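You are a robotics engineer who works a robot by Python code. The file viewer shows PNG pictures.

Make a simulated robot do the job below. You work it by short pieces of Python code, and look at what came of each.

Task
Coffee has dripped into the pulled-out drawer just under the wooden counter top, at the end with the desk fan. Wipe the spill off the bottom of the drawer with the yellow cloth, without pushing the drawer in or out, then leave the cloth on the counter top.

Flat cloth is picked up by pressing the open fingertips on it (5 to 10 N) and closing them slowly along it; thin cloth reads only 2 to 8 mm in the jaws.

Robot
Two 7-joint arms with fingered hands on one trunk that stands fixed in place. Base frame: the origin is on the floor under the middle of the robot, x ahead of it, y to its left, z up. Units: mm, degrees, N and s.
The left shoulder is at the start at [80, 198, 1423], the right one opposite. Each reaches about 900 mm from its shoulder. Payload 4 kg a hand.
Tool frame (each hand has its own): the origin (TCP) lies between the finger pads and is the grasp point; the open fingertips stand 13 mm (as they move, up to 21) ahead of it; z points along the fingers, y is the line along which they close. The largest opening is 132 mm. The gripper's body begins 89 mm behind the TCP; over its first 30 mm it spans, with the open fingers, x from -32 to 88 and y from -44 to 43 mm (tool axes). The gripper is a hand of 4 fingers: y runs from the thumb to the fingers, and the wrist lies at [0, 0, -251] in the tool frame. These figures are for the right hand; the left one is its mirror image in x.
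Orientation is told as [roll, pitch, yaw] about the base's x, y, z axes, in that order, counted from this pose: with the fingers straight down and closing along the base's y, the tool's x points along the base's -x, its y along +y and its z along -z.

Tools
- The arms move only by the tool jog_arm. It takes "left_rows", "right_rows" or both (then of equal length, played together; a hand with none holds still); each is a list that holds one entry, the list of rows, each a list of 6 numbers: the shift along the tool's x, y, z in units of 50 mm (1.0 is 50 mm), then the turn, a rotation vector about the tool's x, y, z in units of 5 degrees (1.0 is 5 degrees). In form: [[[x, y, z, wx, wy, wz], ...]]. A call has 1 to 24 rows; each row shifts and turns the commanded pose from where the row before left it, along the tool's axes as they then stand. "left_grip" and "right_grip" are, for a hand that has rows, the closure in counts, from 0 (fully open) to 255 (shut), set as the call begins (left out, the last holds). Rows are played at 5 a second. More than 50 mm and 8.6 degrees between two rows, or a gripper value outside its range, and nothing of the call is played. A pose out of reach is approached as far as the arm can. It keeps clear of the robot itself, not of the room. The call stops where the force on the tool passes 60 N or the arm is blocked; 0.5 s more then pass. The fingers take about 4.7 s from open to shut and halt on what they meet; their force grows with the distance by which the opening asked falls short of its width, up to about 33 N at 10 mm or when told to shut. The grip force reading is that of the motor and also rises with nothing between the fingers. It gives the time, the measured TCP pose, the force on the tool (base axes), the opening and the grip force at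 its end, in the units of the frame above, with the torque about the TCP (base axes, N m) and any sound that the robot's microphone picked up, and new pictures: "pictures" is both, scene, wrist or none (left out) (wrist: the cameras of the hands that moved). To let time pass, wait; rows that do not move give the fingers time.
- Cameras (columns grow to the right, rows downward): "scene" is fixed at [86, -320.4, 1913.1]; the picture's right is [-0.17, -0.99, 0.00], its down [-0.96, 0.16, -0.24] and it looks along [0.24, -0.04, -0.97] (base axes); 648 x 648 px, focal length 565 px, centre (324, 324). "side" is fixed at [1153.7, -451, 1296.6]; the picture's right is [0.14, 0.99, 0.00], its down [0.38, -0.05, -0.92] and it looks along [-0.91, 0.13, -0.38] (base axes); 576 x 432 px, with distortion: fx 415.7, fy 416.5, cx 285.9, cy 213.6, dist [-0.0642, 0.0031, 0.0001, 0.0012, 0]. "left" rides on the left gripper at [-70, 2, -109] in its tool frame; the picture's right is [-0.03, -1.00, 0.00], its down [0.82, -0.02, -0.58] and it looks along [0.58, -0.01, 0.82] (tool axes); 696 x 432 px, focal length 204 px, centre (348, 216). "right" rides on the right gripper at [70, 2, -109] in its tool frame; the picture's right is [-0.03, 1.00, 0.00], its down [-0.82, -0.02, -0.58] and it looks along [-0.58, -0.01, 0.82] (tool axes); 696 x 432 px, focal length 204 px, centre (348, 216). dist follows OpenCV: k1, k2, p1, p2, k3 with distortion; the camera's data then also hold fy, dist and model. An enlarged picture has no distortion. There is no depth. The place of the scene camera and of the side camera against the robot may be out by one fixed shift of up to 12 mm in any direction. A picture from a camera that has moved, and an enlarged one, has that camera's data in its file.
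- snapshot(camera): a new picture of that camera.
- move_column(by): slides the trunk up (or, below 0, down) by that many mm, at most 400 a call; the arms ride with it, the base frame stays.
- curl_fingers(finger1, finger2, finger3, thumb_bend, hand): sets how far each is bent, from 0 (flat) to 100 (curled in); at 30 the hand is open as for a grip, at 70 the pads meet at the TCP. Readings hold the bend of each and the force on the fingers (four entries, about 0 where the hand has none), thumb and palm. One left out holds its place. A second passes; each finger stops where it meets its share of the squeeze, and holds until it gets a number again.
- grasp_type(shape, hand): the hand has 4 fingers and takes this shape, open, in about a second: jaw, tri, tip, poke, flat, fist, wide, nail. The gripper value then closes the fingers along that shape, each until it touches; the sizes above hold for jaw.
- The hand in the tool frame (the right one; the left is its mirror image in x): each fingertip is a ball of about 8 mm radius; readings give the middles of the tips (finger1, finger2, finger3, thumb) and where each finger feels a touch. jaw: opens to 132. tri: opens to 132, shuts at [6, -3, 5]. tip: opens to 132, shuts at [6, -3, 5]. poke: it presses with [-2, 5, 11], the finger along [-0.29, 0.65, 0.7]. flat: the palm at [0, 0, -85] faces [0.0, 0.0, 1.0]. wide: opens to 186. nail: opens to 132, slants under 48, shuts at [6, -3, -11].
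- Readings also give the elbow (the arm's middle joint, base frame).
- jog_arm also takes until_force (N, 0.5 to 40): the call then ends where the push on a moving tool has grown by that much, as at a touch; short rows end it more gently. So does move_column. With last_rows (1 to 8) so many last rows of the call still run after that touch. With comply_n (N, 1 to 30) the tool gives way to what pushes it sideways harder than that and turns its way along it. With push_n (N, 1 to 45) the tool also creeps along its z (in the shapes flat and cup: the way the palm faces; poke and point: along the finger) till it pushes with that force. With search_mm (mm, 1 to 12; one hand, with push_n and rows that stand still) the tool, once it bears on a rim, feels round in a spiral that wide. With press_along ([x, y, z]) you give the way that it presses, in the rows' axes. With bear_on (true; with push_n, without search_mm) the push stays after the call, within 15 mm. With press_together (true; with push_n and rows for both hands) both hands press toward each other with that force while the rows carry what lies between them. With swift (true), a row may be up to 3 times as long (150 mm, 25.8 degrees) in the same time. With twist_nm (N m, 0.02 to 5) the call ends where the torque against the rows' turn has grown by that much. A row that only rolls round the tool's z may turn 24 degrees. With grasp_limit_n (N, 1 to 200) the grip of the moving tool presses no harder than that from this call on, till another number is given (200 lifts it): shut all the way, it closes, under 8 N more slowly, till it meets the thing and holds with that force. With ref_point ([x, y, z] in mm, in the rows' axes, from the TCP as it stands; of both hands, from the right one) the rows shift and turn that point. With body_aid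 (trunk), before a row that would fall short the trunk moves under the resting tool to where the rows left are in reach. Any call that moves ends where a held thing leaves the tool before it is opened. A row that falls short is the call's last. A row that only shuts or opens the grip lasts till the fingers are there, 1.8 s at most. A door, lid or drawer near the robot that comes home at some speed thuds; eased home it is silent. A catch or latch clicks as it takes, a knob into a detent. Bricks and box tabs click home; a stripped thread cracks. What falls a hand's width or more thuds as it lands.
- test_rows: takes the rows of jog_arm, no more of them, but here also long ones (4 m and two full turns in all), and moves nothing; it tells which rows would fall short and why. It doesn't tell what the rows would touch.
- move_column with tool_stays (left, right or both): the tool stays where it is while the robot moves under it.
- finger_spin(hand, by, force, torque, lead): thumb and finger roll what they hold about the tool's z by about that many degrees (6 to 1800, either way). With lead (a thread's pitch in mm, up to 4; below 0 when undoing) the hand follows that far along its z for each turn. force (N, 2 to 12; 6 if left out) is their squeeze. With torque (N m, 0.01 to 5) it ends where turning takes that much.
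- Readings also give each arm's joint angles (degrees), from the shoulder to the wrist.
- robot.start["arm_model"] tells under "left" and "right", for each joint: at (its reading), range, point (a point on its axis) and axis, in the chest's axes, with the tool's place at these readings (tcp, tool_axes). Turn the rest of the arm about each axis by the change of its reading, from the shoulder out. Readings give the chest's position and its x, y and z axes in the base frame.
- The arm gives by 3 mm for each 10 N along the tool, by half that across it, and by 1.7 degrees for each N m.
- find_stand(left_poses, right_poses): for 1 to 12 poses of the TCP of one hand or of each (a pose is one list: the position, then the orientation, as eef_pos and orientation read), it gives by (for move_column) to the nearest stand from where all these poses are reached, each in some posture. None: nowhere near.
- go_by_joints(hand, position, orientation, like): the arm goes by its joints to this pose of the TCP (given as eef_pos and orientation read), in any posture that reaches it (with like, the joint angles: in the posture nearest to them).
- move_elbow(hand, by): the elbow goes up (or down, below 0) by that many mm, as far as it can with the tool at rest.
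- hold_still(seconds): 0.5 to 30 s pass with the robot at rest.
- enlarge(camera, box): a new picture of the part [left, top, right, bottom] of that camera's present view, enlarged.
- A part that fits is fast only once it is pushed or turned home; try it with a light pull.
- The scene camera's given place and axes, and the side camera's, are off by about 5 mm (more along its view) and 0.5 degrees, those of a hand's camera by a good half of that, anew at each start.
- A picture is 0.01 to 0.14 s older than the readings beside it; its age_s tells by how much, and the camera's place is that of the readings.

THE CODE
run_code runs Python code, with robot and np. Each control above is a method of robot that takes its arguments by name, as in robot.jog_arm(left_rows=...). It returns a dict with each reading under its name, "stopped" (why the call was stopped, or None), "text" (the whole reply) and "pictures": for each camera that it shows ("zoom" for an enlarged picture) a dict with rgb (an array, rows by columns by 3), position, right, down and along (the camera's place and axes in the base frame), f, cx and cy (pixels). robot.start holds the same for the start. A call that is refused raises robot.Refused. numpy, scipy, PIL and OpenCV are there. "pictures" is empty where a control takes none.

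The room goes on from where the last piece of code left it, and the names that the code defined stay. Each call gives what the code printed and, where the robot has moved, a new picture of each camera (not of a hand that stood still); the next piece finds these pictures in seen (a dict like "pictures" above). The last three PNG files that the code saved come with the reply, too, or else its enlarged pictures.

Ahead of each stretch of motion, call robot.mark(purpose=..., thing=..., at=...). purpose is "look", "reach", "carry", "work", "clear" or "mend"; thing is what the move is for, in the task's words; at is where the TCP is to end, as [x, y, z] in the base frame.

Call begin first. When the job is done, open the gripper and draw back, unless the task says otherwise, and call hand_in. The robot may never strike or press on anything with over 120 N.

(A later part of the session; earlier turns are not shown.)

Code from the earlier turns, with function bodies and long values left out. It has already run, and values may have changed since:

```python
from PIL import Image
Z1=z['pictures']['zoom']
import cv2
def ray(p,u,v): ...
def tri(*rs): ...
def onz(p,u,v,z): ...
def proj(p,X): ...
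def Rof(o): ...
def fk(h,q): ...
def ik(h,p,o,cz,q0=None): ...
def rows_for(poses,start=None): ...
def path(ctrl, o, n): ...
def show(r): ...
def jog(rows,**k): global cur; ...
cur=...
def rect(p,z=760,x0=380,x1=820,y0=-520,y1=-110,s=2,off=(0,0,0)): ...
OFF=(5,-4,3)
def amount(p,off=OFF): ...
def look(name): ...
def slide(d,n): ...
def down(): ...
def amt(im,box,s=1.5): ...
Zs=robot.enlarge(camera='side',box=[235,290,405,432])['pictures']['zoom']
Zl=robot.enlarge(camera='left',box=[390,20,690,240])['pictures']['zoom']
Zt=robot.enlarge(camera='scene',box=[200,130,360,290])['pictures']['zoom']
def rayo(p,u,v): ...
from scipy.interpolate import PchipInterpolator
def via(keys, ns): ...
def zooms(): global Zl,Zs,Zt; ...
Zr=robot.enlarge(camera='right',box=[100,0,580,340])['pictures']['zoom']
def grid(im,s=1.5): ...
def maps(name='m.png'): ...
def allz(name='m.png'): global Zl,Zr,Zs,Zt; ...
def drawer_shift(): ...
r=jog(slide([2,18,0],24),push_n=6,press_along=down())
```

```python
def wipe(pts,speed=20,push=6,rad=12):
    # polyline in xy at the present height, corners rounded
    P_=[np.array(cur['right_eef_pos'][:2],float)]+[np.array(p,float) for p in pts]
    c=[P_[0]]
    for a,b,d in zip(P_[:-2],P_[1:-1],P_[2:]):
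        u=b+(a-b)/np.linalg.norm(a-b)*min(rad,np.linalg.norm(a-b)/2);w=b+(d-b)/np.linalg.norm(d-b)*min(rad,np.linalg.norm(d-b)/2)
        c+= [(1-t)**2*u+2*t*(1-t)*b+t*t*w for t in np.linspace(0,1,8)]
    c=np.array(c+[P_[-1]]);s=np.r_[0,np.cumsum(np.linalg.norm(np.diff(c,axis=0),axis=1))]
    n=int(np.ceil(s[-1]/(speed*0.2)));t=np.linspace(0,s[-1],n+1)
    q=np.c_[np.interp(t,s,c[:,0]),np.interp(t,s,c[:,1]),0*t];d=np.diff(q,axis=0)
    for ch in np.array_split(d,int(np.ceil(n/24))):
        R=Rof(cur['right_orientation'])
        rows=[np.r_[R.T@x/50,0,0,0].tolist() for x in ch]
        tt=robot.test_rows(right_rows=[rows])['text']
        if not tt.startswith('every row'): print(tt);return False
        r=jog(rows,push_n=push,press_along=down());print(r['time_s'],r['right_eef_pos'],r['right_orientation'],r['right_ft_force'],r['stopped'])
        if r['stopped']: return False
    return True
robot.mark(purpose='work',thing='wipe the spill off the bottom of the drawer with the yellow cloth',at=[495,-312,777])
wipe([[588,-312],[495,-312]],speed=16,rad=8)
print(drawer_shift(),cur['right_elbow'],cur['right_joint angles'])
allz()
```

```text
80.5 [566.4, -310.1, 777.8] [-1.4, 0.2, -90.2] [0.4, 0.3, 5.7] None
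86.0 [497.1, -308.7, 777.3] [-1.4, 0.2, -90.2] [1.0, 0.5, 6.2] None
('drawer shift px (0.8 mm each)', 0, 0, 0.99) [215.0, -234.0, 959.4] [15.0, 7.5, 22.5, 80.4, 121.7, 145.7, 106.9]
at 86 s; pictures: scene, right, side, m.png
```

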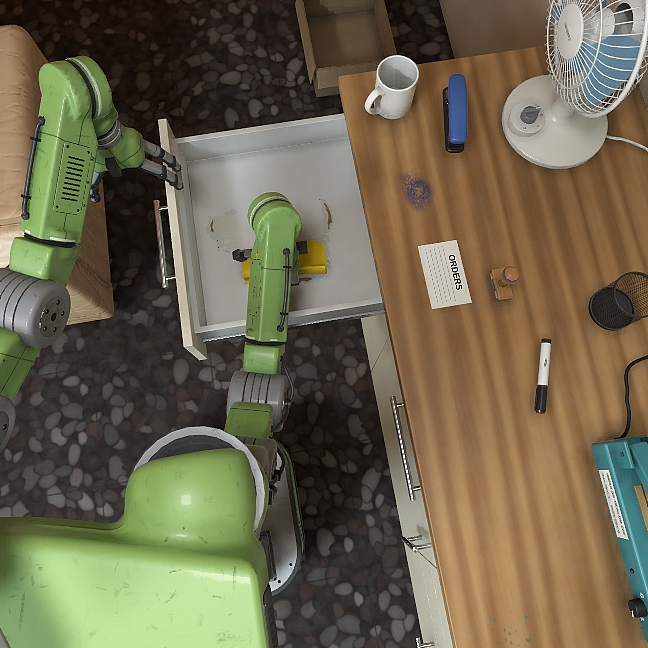

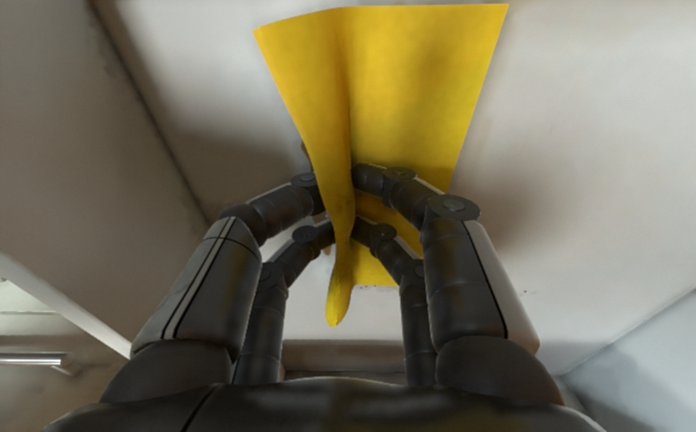

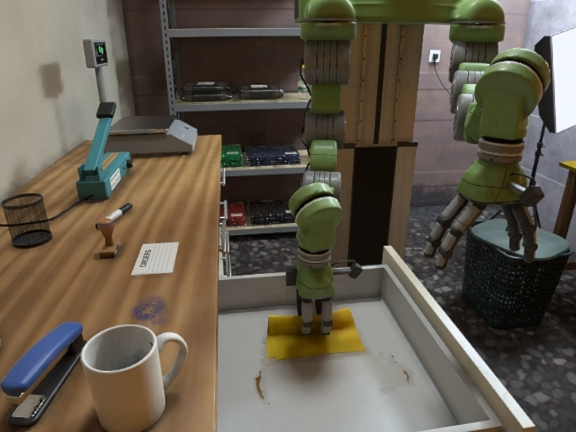

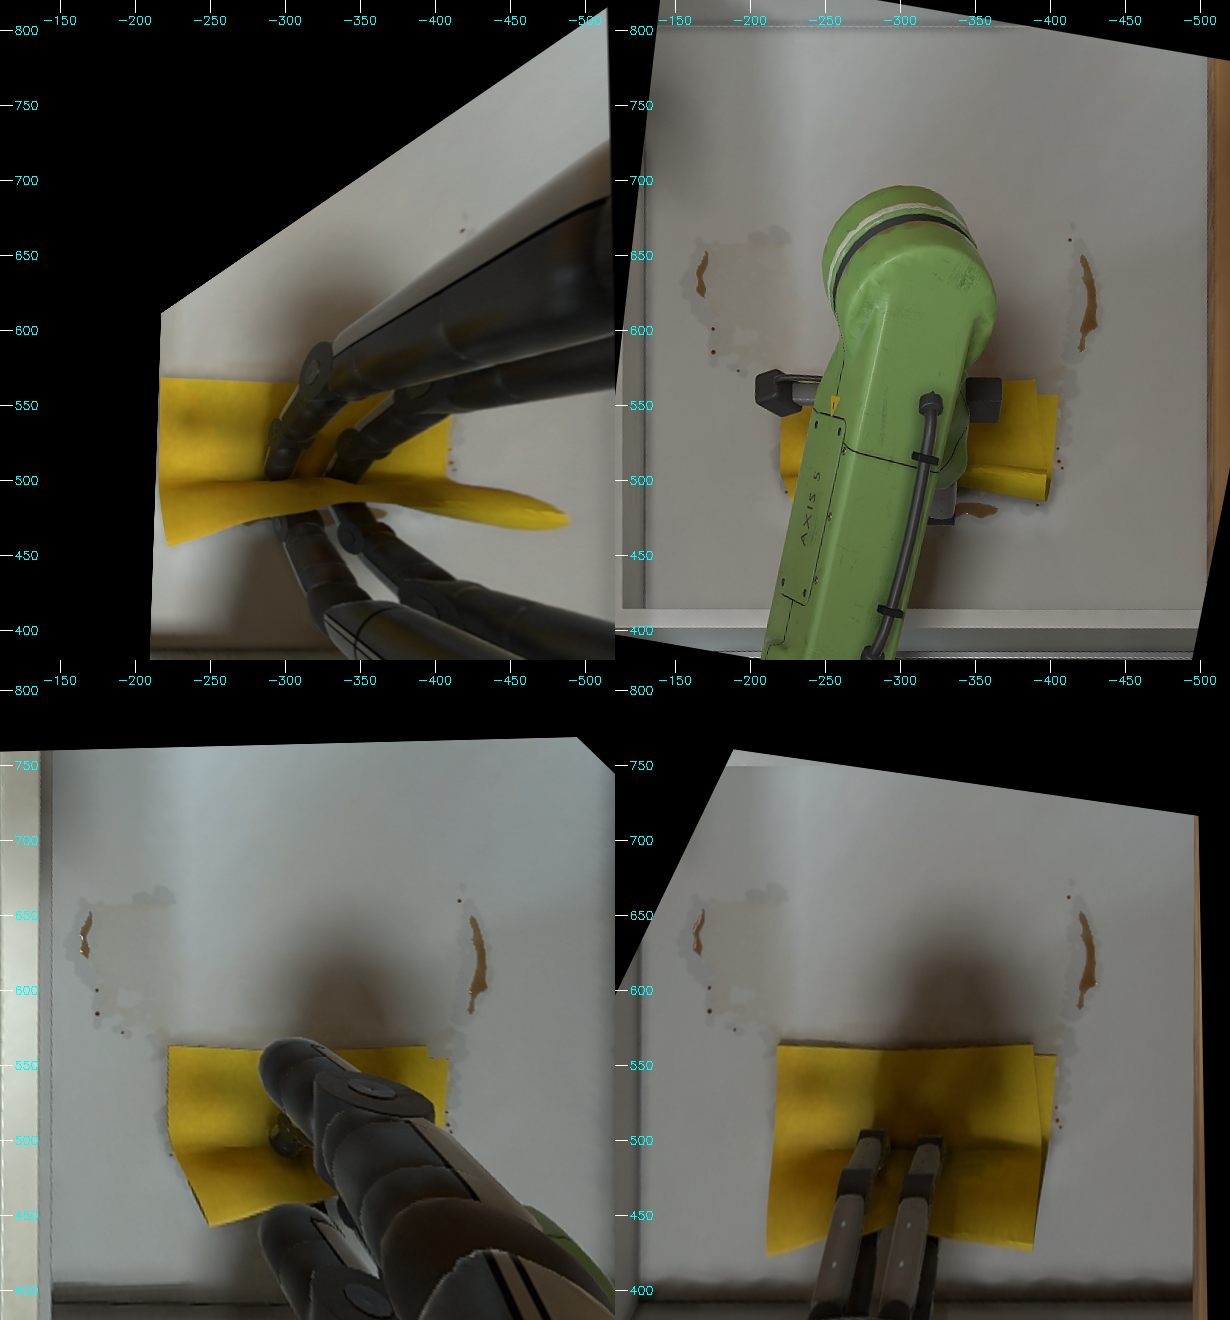

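```python
keys=[[503,-311,830,6],[500,-313,864,12],[470,-315,872,15],[441,-315,860,15]]
rows=rows_for(via(keys,[4,3,3,4]))
tt=robot.test_rows(right_rows=[rows])['text'];print(tt)
if tt.startswith('every row'):
    robot.mark(purpose='work',thing='lay the yellow cloth behind the rest of the spill',at=[441,-315,860])
    r=jog(rows);show(r)
    Zs=robot.enlarge(camera='side',box=[225,240,405,400])['pictures']['zoom'];Image.fromarray(Zs['rgb']).save('a.png')
    Zt=robot.enlarge(camera='scene',box=[220,200,360,340])['pictures']['zoom'];Image.fromarray(Zt['rgb']).save('b.png')
    Zl=robot.enlarge(camera='left',box=[400,160,600,290])['pictures']['zoom'];Image.fromarray(Zl['rgb']).save('c.png')
```

```text
every row is in reach
right fingertips at the last pose, as now bent (base frame): [[454.0, -297.0, 856.0], [450.0, -333.0, 854.0], [438.0, -333.0, 853.0], [439.0, -297.0, 852.0]]
t 89.7 stopped None
  left_eef_pos [635.8, -75.1, 994.9]
  right_eef_pos [442.2, -315.9, 860.0]
  right_orientation [14.5, -0.2, -89.9]
  right_ft_force [-0.1, -0.9, 0.0]
  right_ft_torque [0.01, 0.06, -0.04]
  right_width 0.0
  right_grasp_force 33.0
  right_shape jaw
  right_bend [68.0, 70.0, 72.0, 70.0]
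  right_finger forces [0.0, 0.0, 0.0, 0.0, 0.1, 0.1]
  right_fingertips [[17.5, 10.9, 4.2], [-18.3, 6.7, 6.2], [-18.0, -4.7, 4.2], [18.5, -4.2, 4.2]]
  right_joint angles [21.4, -12.9, 33.9, 107.1, 121.9, 152.2, 97.8]
  right_elbow [132.5, -221.8, 946.0]
  chest position [3.3, -0.8, 1251.1]
at 90 s; pictures: scene, right, side, a.png, b.png, c.png
```

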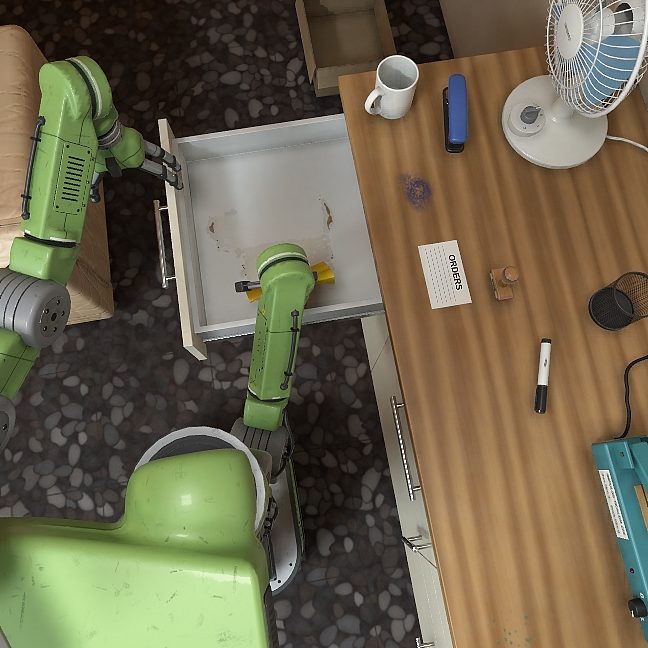

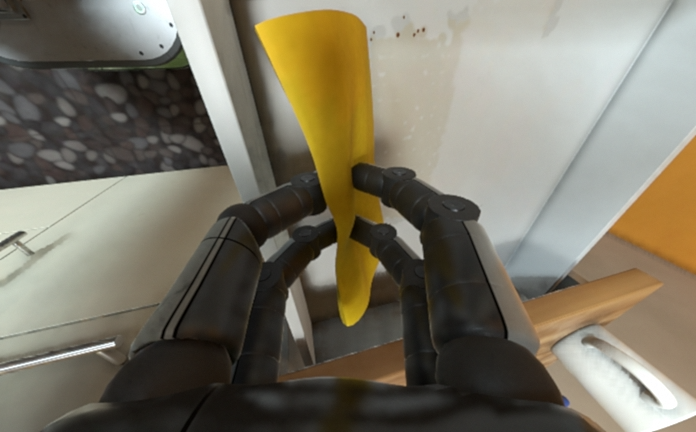

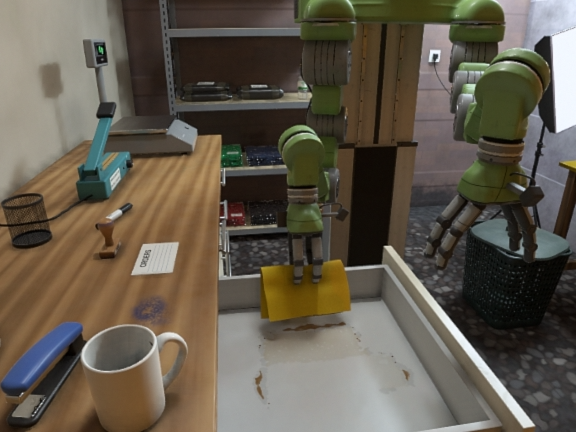

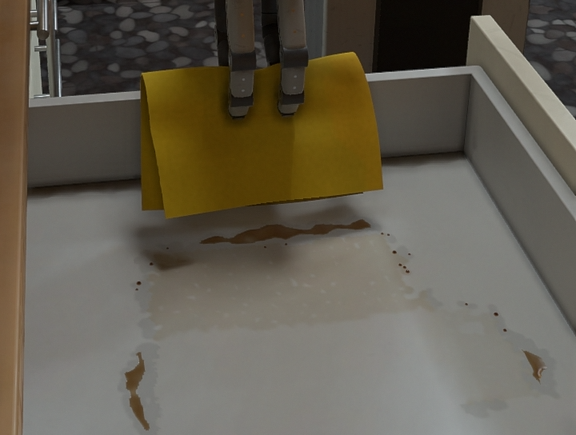

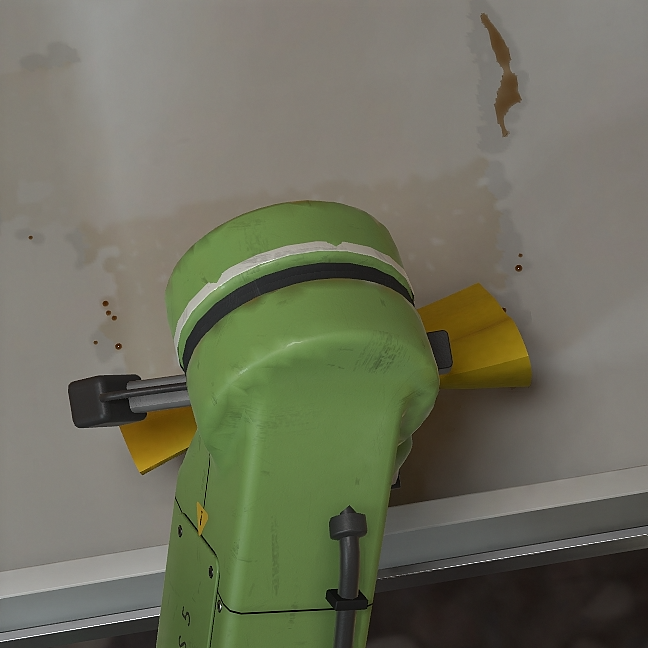

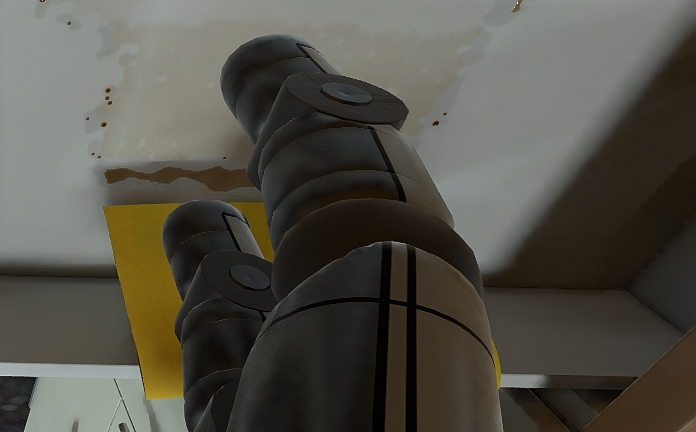

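```python
print('front +y',tri(rayo(Zs,383,189),ray(Zl,104,207)))
print('front -y',tri(rayo(Zs,165,218),rayo(Zt,479,283)))
print('back -y',[onz(Zs,142,210,z)+OFF for z in (767,777)])
Image.fromarray(grid(rect(Zs,off=OFF,s=2),2)).save('m.png')
# knuckle extent on the thumb side, from the hand camera
p=seen['right'];R=Rof(cur['right_orientation'])
for uv in [(218,212),(232,204),(292,177)]:
    o,d=ray(p,*uv);o=R.T@(o-cur['right_eef_pos']);d=R.T@d
    print(np.round(o+d*(27-o[0])/d[0]))
```

```text
front +y (array([ 481.9, -226.5,  798.1]), [3.1, 3.1])
front -y (array([ 500. , -393.3,  799.4]), [0.5, 0.5])
back -y [array([ 448.9, -405.6,  770. ]), array([ 462.3, -406.6,  780. ])]
[ 27. -51. -42.]
[ 27. -48. -36.]
[ 27. -29. -11.]
at 90 s; pictures: m.png
```

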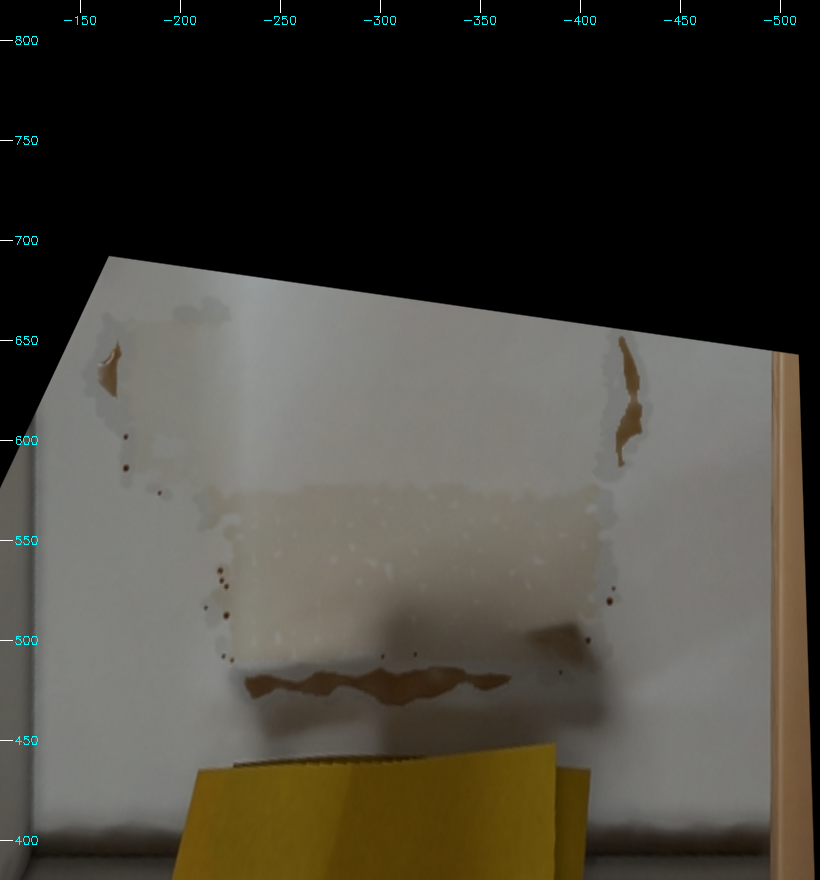

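```python
keys=[[446,-299,852,15],[447,-298,831,15],[462,-298,814,11],[479,-298,797,5],[490,-298,786,-1]]
rows=rows_for(via(keys,[3,4,4,4,4]))
tt=robot.test_rows(right_rows=[rows])['text'];print(tt)
if tt.startswith('every row'):
    robot.mark(purpose='work',thing='wipe the spill off the bottom of the drawer with the yellow cloth',at=[494,-298,778])
    r=jog(rows,until_force=4);print(r['right_eef_pos'],r['right_orientation'],r['right_ft_force'],r['stopped'])
    if not r['stopped']:
        r=jog(slide([5,0,-14],9),until_force=3);print(r['right_eef_pos'],r['right_ft_force'],r['stopped'])
    allz()
```

```text
every row is in reach
right fingertips at the last pose, as now bent (base frame): [[501.0, -280.0, 779.0], [496.0, -316.0, 778.0], [484.0, -315.0, 780.0], [486.0, -279.0, 779.0]]
[489.8, -300.0, 784.6] [-0.6, -0.1, -90.2] [-0.6, 1.1, 0.1] None
[492.2, -297.7, 778.0] [0.4, 0.4, 1.6] stopped in row 7 (right hand): the force on the tool changed by as much as was asked; the commanded pose now lies on the row's line, as far along as the tool got
at 97 s; pictures: scene, right, side, m.png
```

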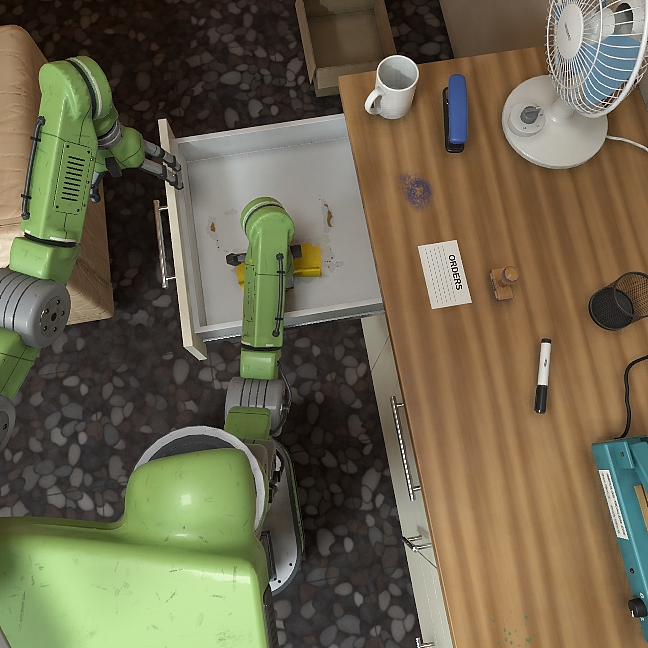

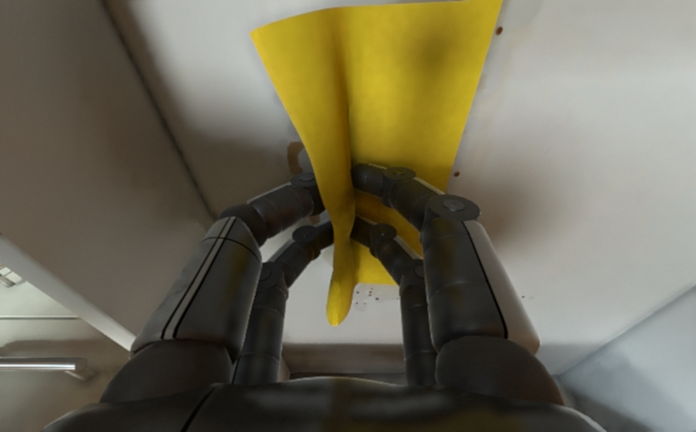

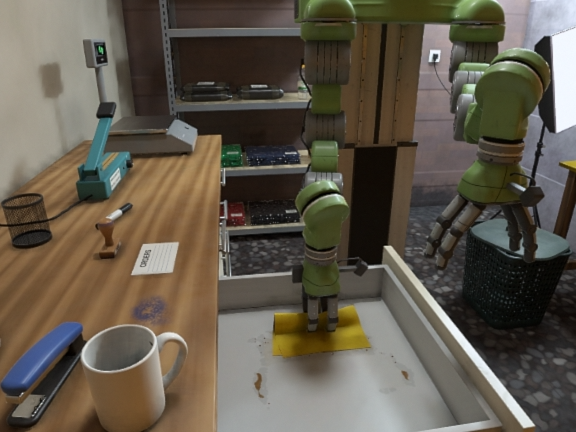

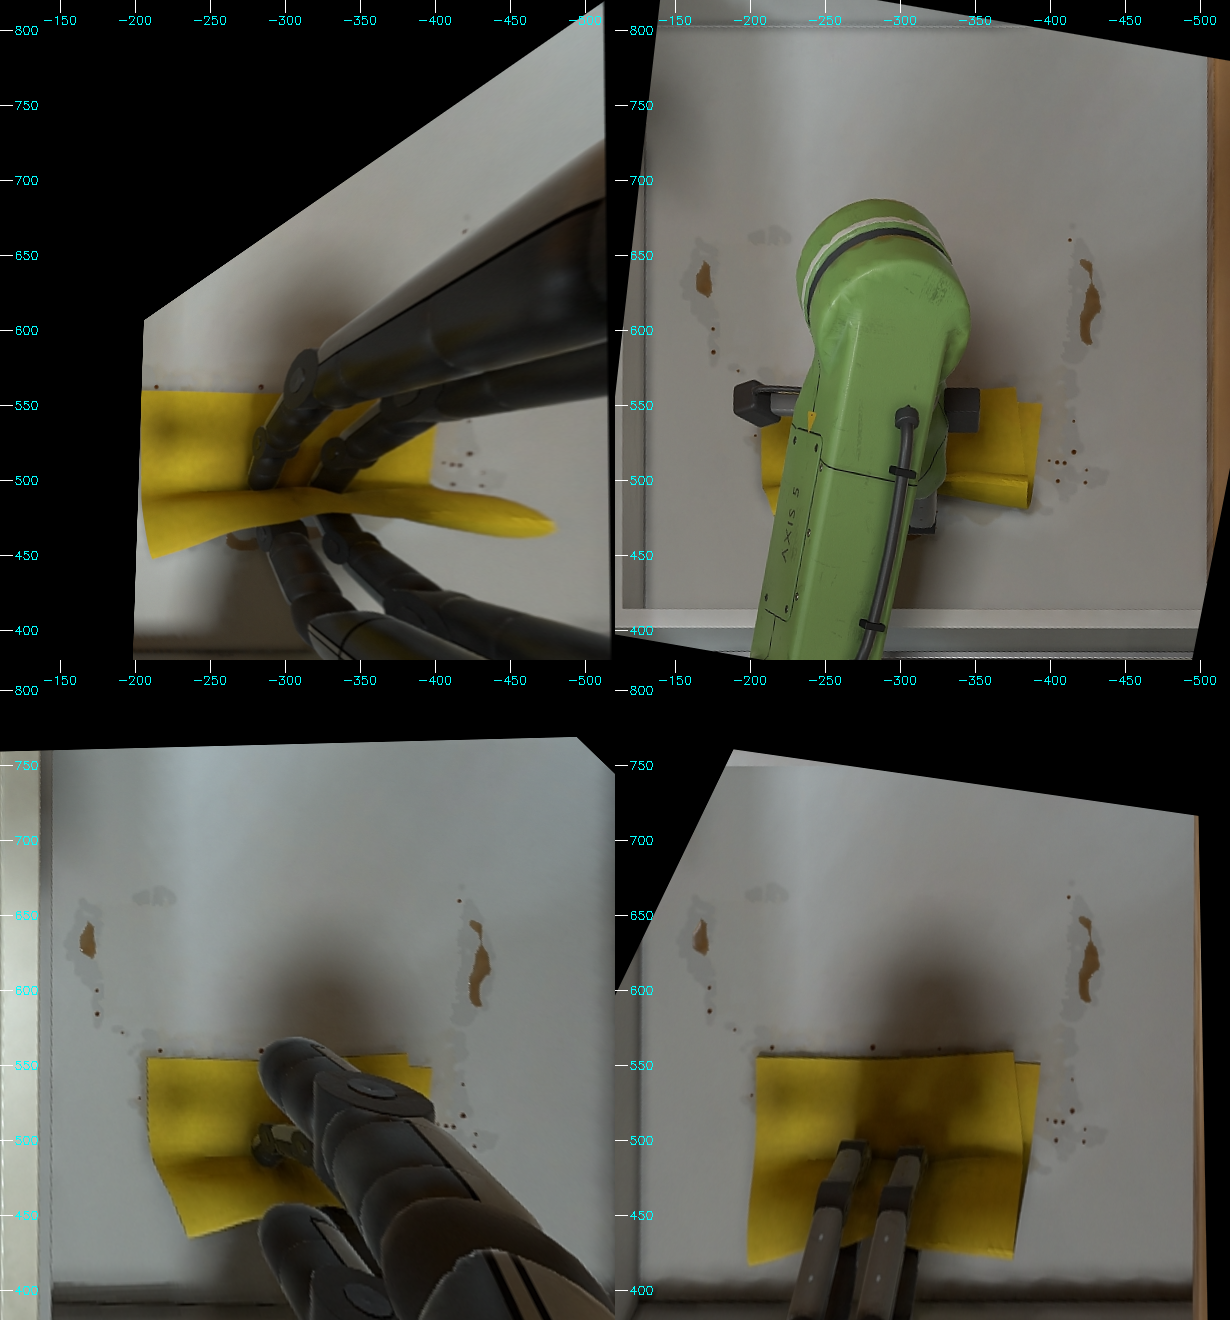

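```python
robot.mark(purpose='work',thing='wipe the spill off the bottom of the drawer with the yellow cloth',at=[630,-372,777])
wipe([[493,-374],[630,-374]],speed=28,rad=10,push=5)
print(drawer_shift())
allz()
```

```text
101.0 [526.1, -374.2, 776.9] [-1.0, 0.1, -90.3] [-1.5, -0.6, 6.0] None
105.7 [629.8, -375.0, 778.6] [-1.0, 0.1, -90.4] [-0.4, -0.7, 4.8] None
('drawer shift px (0.8 mm each)', 0, 0, 0.99)
at 106 s; pictures: scene, right, side, m.png
```

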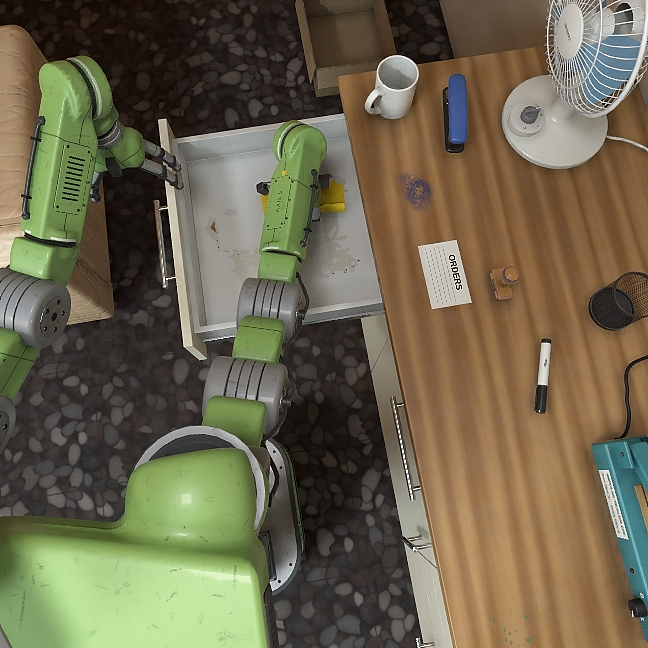

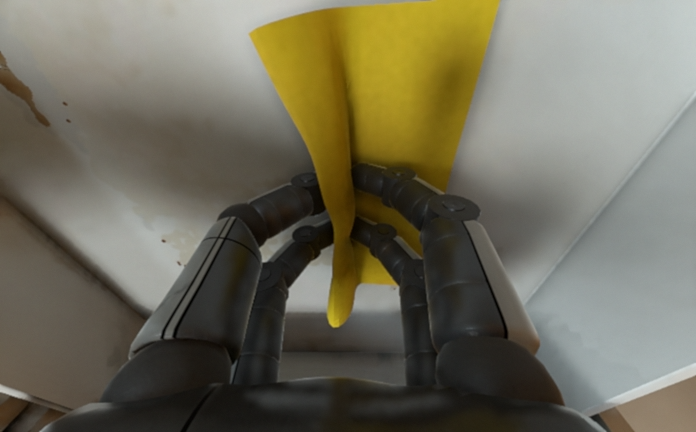

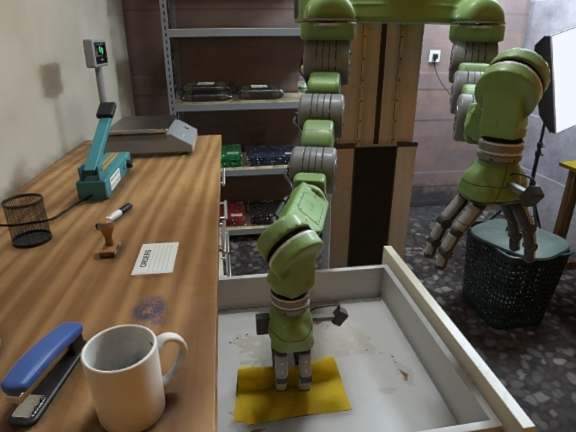

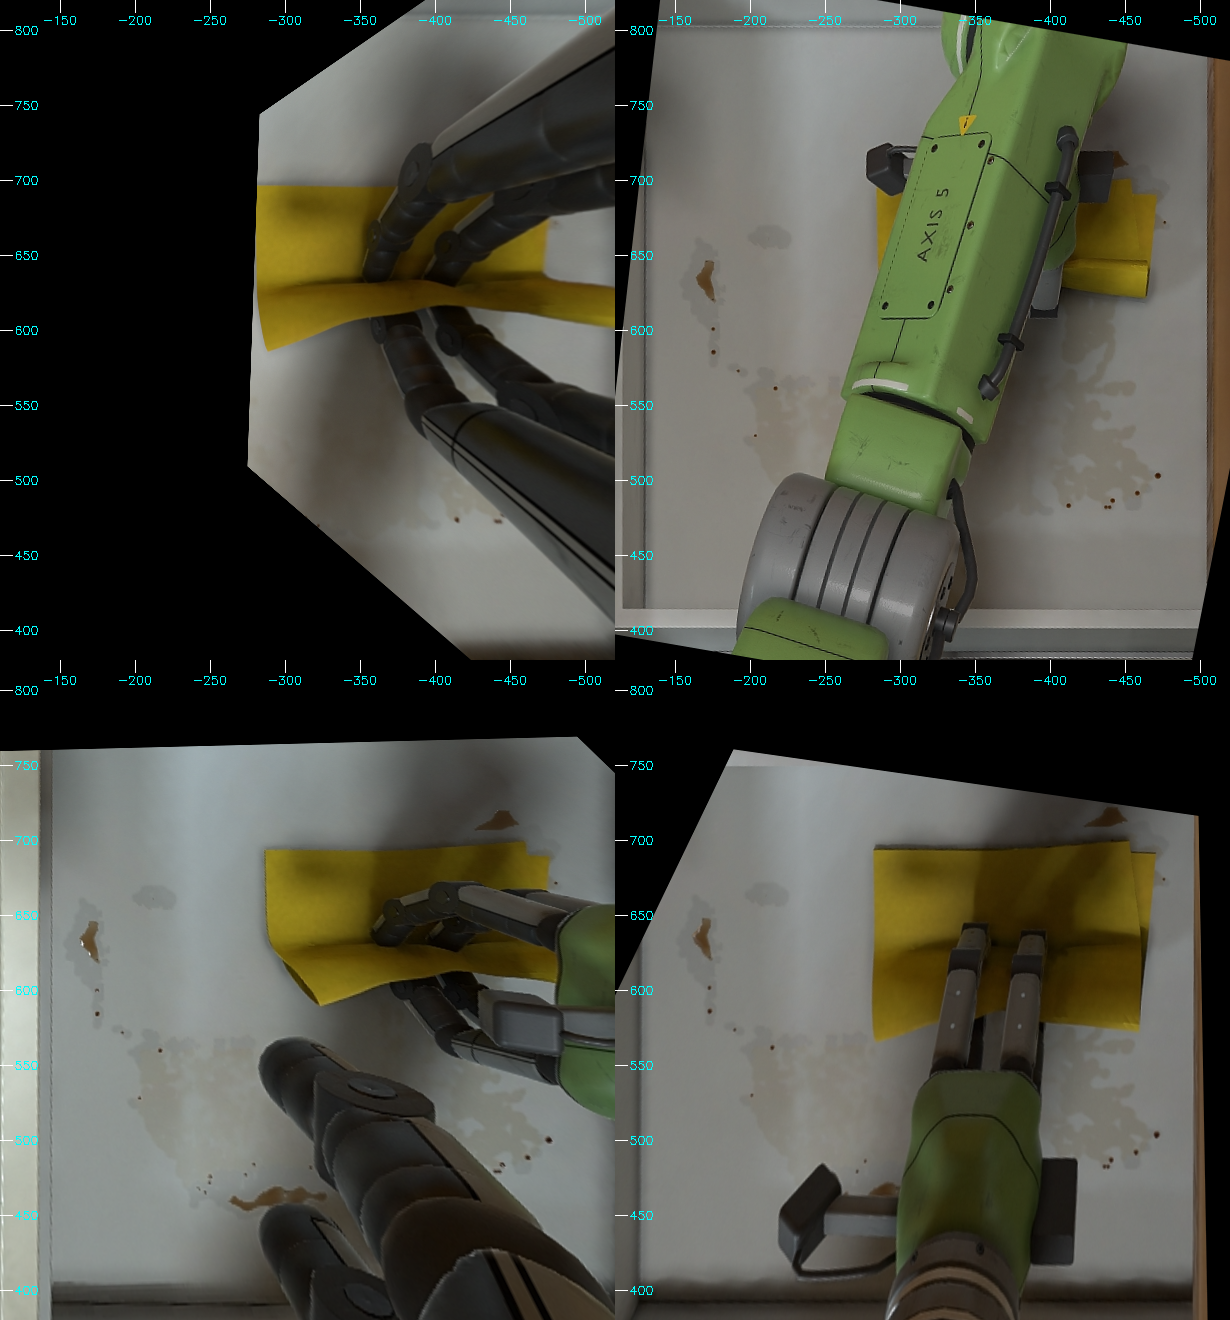

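```python
keys=[[632,-377,830,10],[645,-380,864,18],[685,-383,868,24],[714,-384,857,25],[707,-384,842,25],[688,-384,819,22],[672,-384,799,12],[660,-384,787,1]]
poses=via(keys,[4,3,2,3,2,3,3,4]);rows=rows_for(poses);print(len(rows),np.abs(rows).max(0))
tt=robot.test_rows(right_rows=[rows])['text'];print(tt)
if tt.startswith('every row'):
    robot.mark(purpose='work',thing='wipe the spill off the bottom of the drawer with the yellow cloth',at=[580,-384,778])
    r=jog(rows);print(r['right_eef_pos'],r['right_orientation'],r['right_ft_force'],r['stopped'])
    if not r['stopped']:
        r=jog(slide([-5,0,-14],9),until_force=3);print(r['right_eef_pos'],r['right_ft_force'],r['stopped'])
        wipe([[580,-384]],speed=20,push=6)
    print(drawer_shift())
    allz()
```

```text
24 [0.03323298 0.4082067  0.2699301  0.76003032 0.01945327 0.08014301]
every row is in reach
right fingertips at the last pose, as now bent (base frame): [[671.0, -365.0, 779.0], [668.0, -401.0, 778.0], [656.0, -401.0, 780.0], [656.0, -365.0, 779.0]]
[659.6, -384.4, 784.1] [1.4, 0.1, -89.8] [-0.6, -0.4, -0.1] None
[658.1, -382.1, 779.5] [1.3, -0.4, 0.9] stopped in row 7 (right hand): the force on the tool changed by as much as was asked; the commanded pose now lies on the row's line, as far along as the tool got
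119.3 [581.0, -385.3, 777.2] [1.5, 0.0, -89.9] [1.1, 1.0, 5.7] None
('drawer shift px (0.8 mm each)', 0, 0, 0.99)
at 120 s; pictures: scene, right, side, m.png
```

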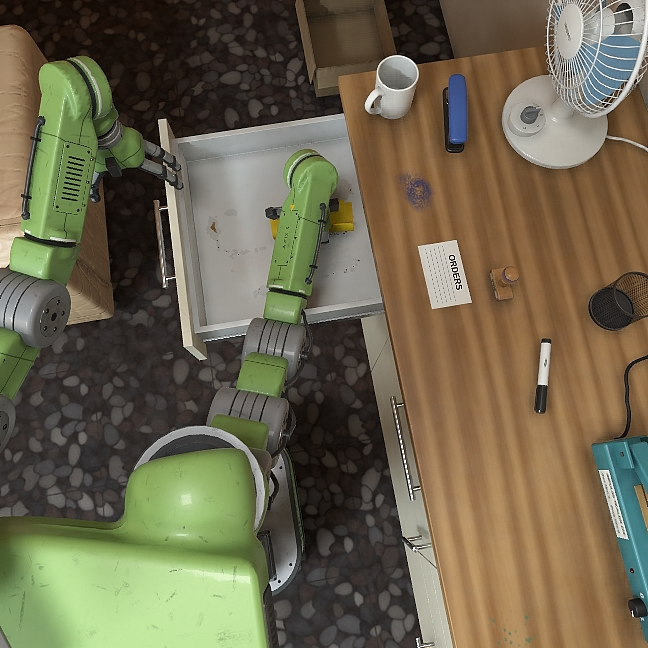

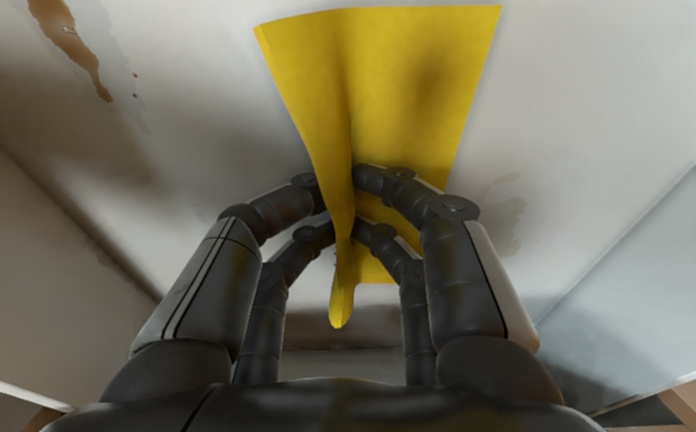

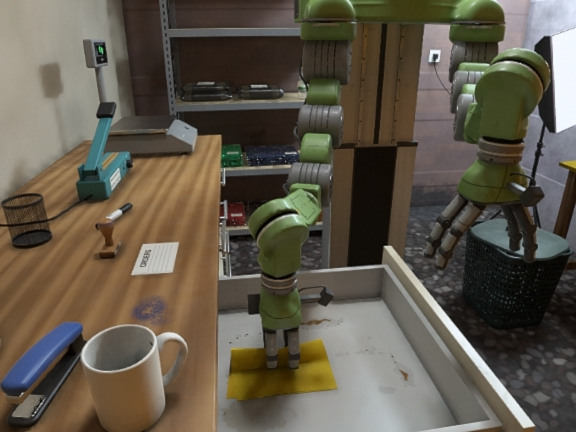

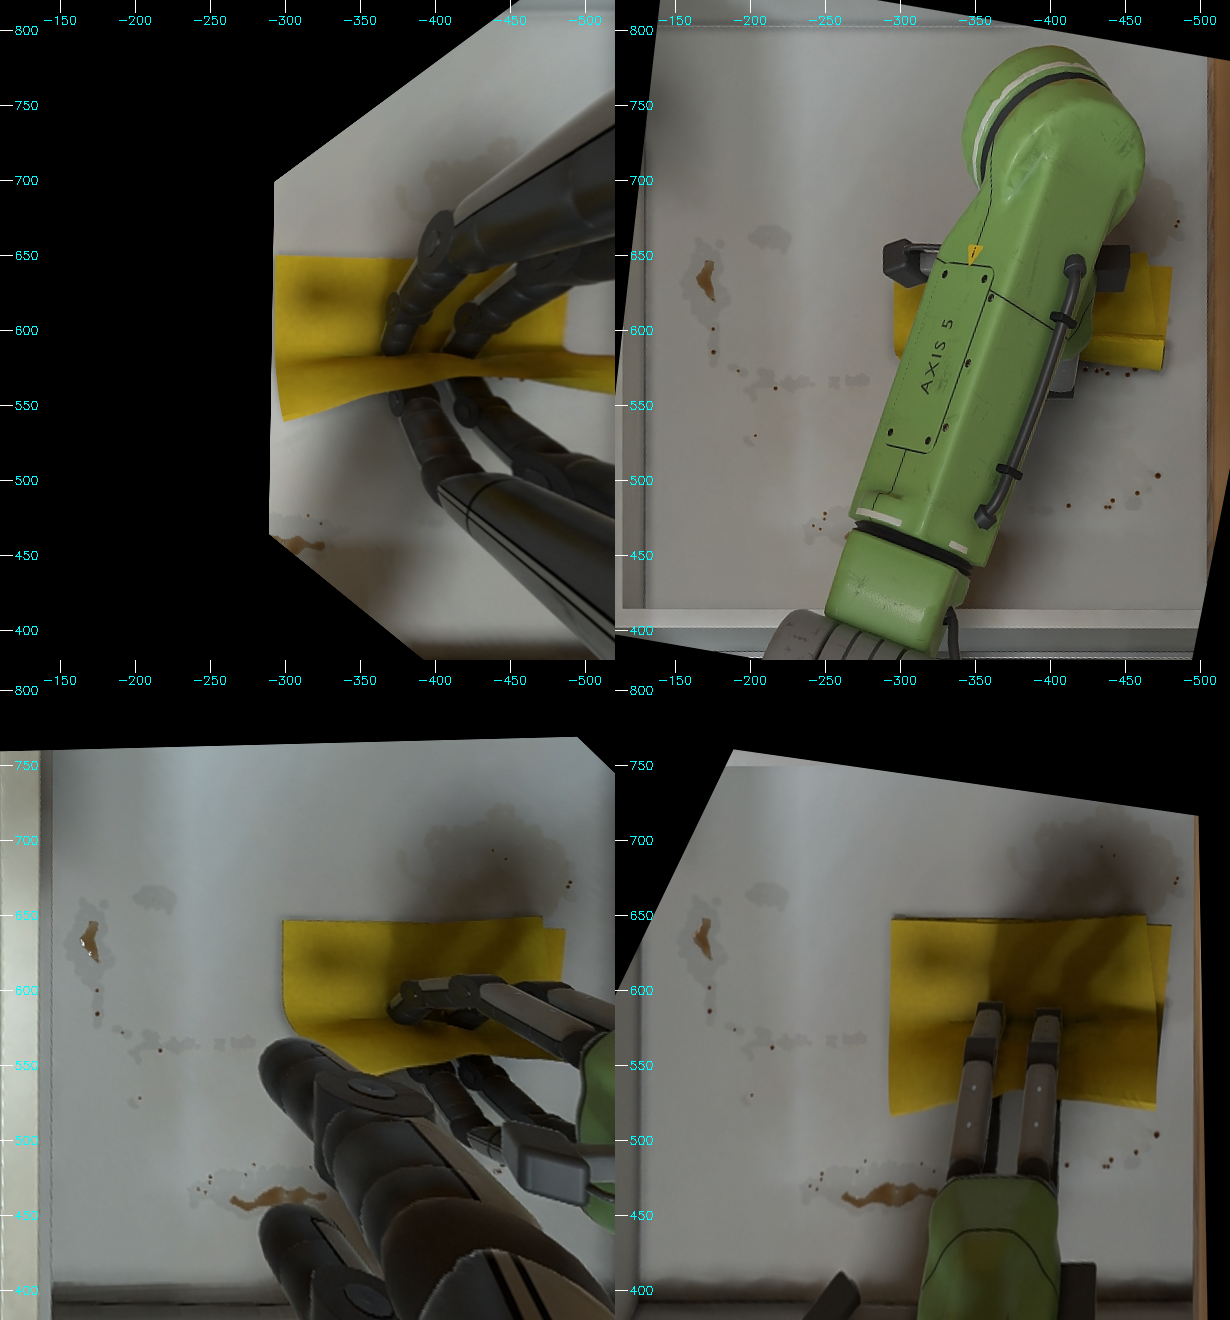

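```python
robot.mark(purpose='work',thing='wipe the spill off the bottom of the drawer with the yellow cloth',at=[515,-245,777])
ok=wipe([[552,-384]],speed=20,push=6)
ok=ok and wipe([[667,-300],[667,-238]],speed=45,push=4,rad=14)
ok=ok and wipe([[600,-238],[515,-246]],speed=22,push=6)
print(drawer_shift(),cur['right_joint angles'],cur['left_ft_force'])
allz()
```

```text
121.7 [550.6, -383.8, 777.9] [1.4, 0.0, -89.8] [1.7, 0.0, 4.9] None
127.6 [667.7, -239.4, 777.6] [1.3, 0.0, -89.8] [-0.5, -1.5, 4.9] None
132.0 [588.2, -238.6, 777.9] [1.4, 0.1, -89.8] [0.0, -0.7, 6.1] None
136.3 [513.4, -244.5, 777.7] [1.4, 0.1, -89.7] [1.4, 0.9, 6.3] None
('drawer shift px (0.8 mm each)', 0, 0, 0.99) [6.3, 6.5, 21.5, 83.2, 125.2, 141.5, 118.4] [0.8, 0.2, 0.6]
at 137 s; pictures: scene, right, side, m.png
```

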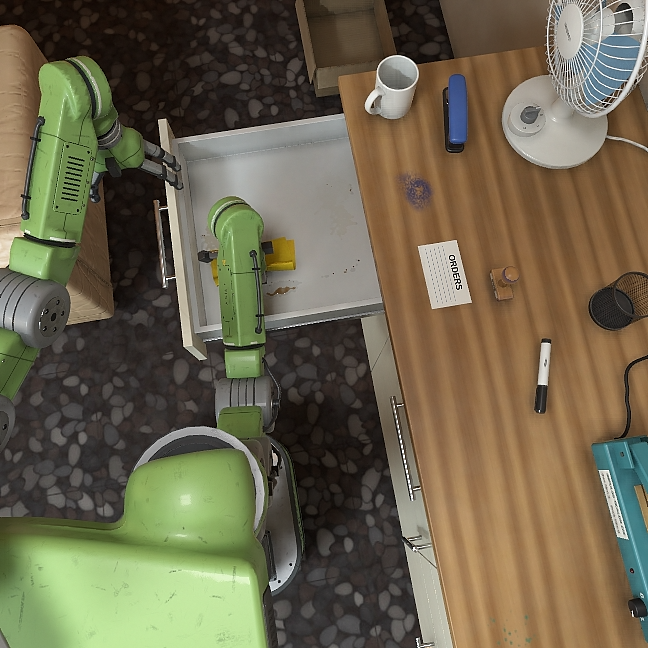

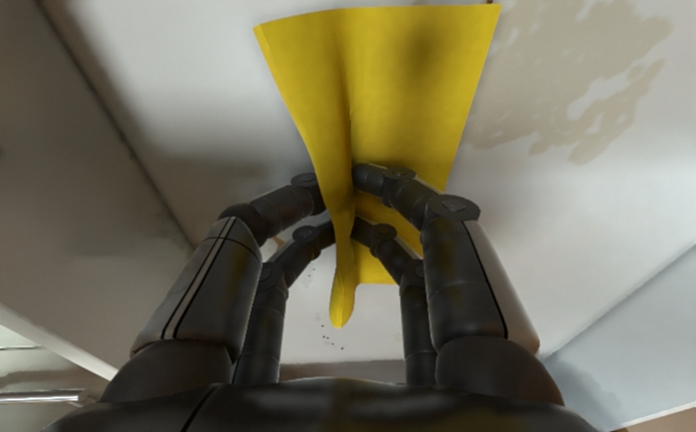

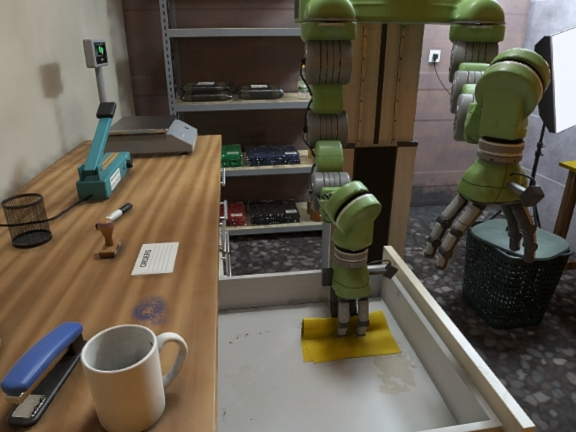

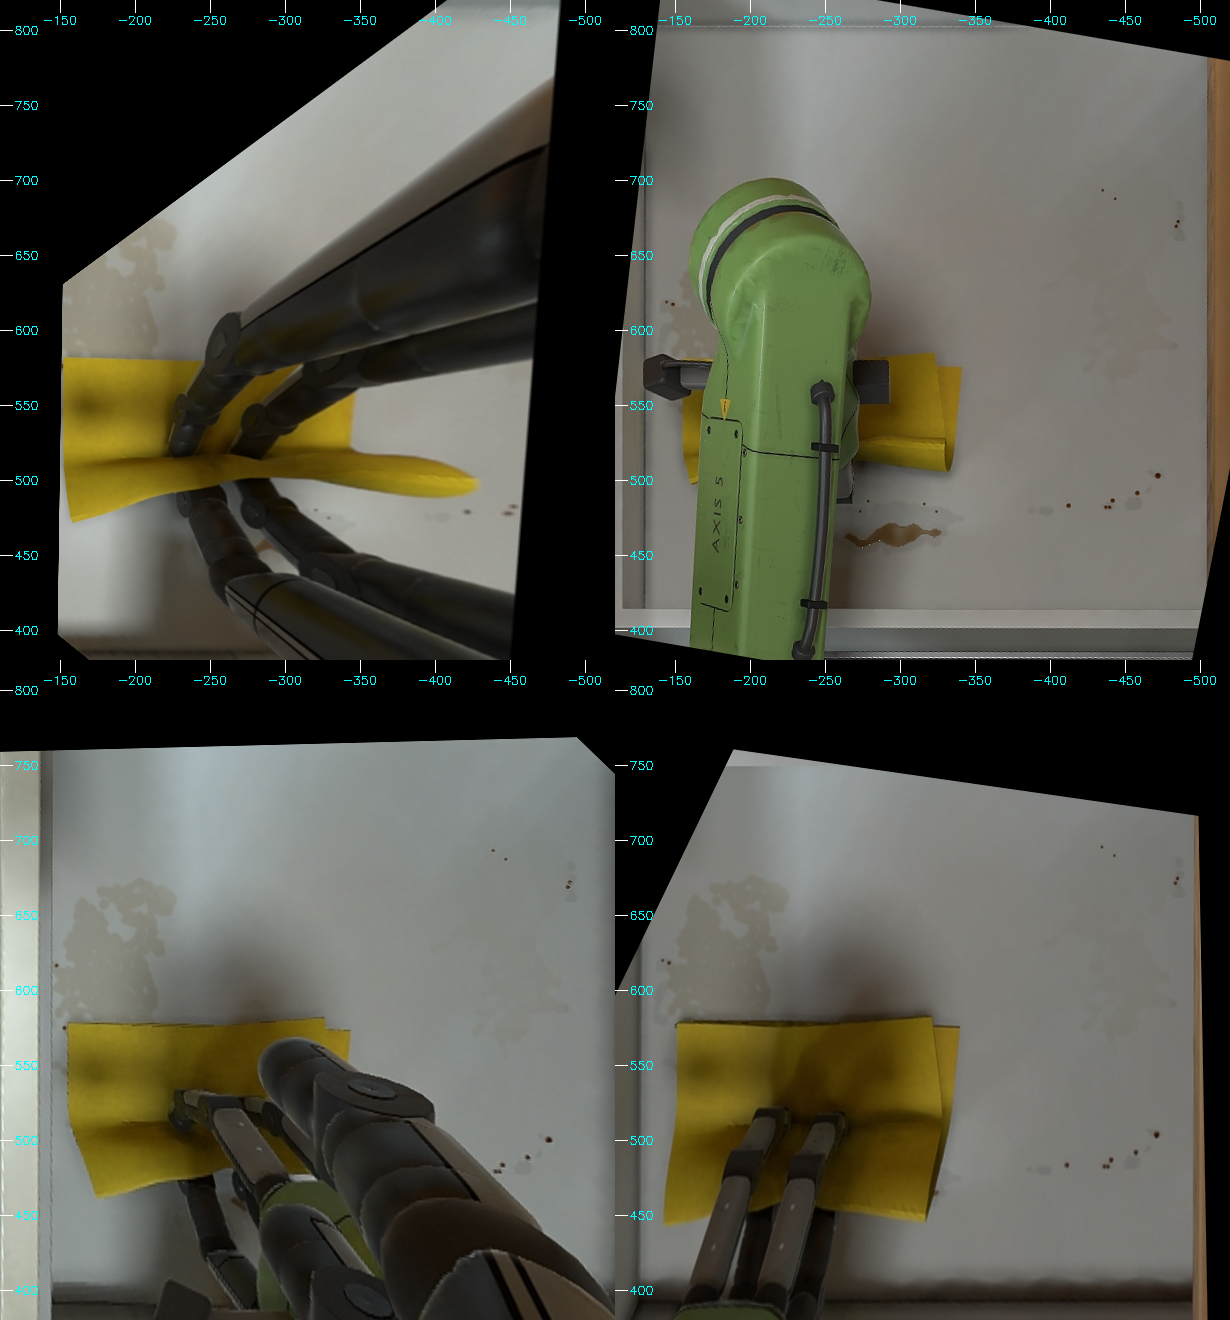

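```python
def sweep(keys,ns,push=5):
    k=[list(cur['right_eef_pos'][:2])+[cur['right_orientation'][2]]]+keys
    f=PchipInterpolator(np.r_[0,np.cumsum(ns)],np.array(k,float));n=sum(ns)
    for ch in np.array_split(np.arange(1,n+1),int(np.ceil(n/24))):
        z=cur['right_eef_pos'][2];ro,pi_=cur['right_orientation'][:2]
        poses=[(np.r_[f(i)[:2],z],Rof([ro*(1-(j+1)/len(ch)),pi_*(1-(j+1)/len(ch)),f(i)[2]])) for j,i in enumerate(ch)]
        rows=rows_for(poses)
        tt=robot.test_rows(right_rows=[rows])['text']
        if not tt.startswith('every row'): print(tt);return False
        r=jog(rows,push_n=push);print(r['time_s'],r['right_eef_pos'],r['right_orientation'],r['right_ft_force'],r['right_ft_torque'],r['stopped'])
        if r['stopped']: return False
    return True
robot.mark(purpose='work',thing='wipe the spill off the bottom of the drawer with the yellow cloth',at=[508,-305,777])
ok=sweep([[513,-259,-55],[513,-263,0],[514,-283,45],[508,-305,90]],[5,8,9,9])
print(drawer_shift(),cur['right_joint angles'])
allz()
```

```text
140.5 [513.5, -268.2, 778.3] [0.1, -0.1, 15.8] [0.7, 0.5, 6.3] [0.04, -0.05, -0.15] None
144.4 [506.9, -305.5, 776.9] [0.7, 0.1, 90.0] [0.7, 0.9, 4.5] [0.07, 0.03, -0.14] None
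('drawer shift px (0.8 mm each)', 0, 0, 0.99) [13.9, -2.3, 46.5, 60.4, 130.8, 132.8, -62.8]
at 145 s; pictures: scene, right, side, m.png
```

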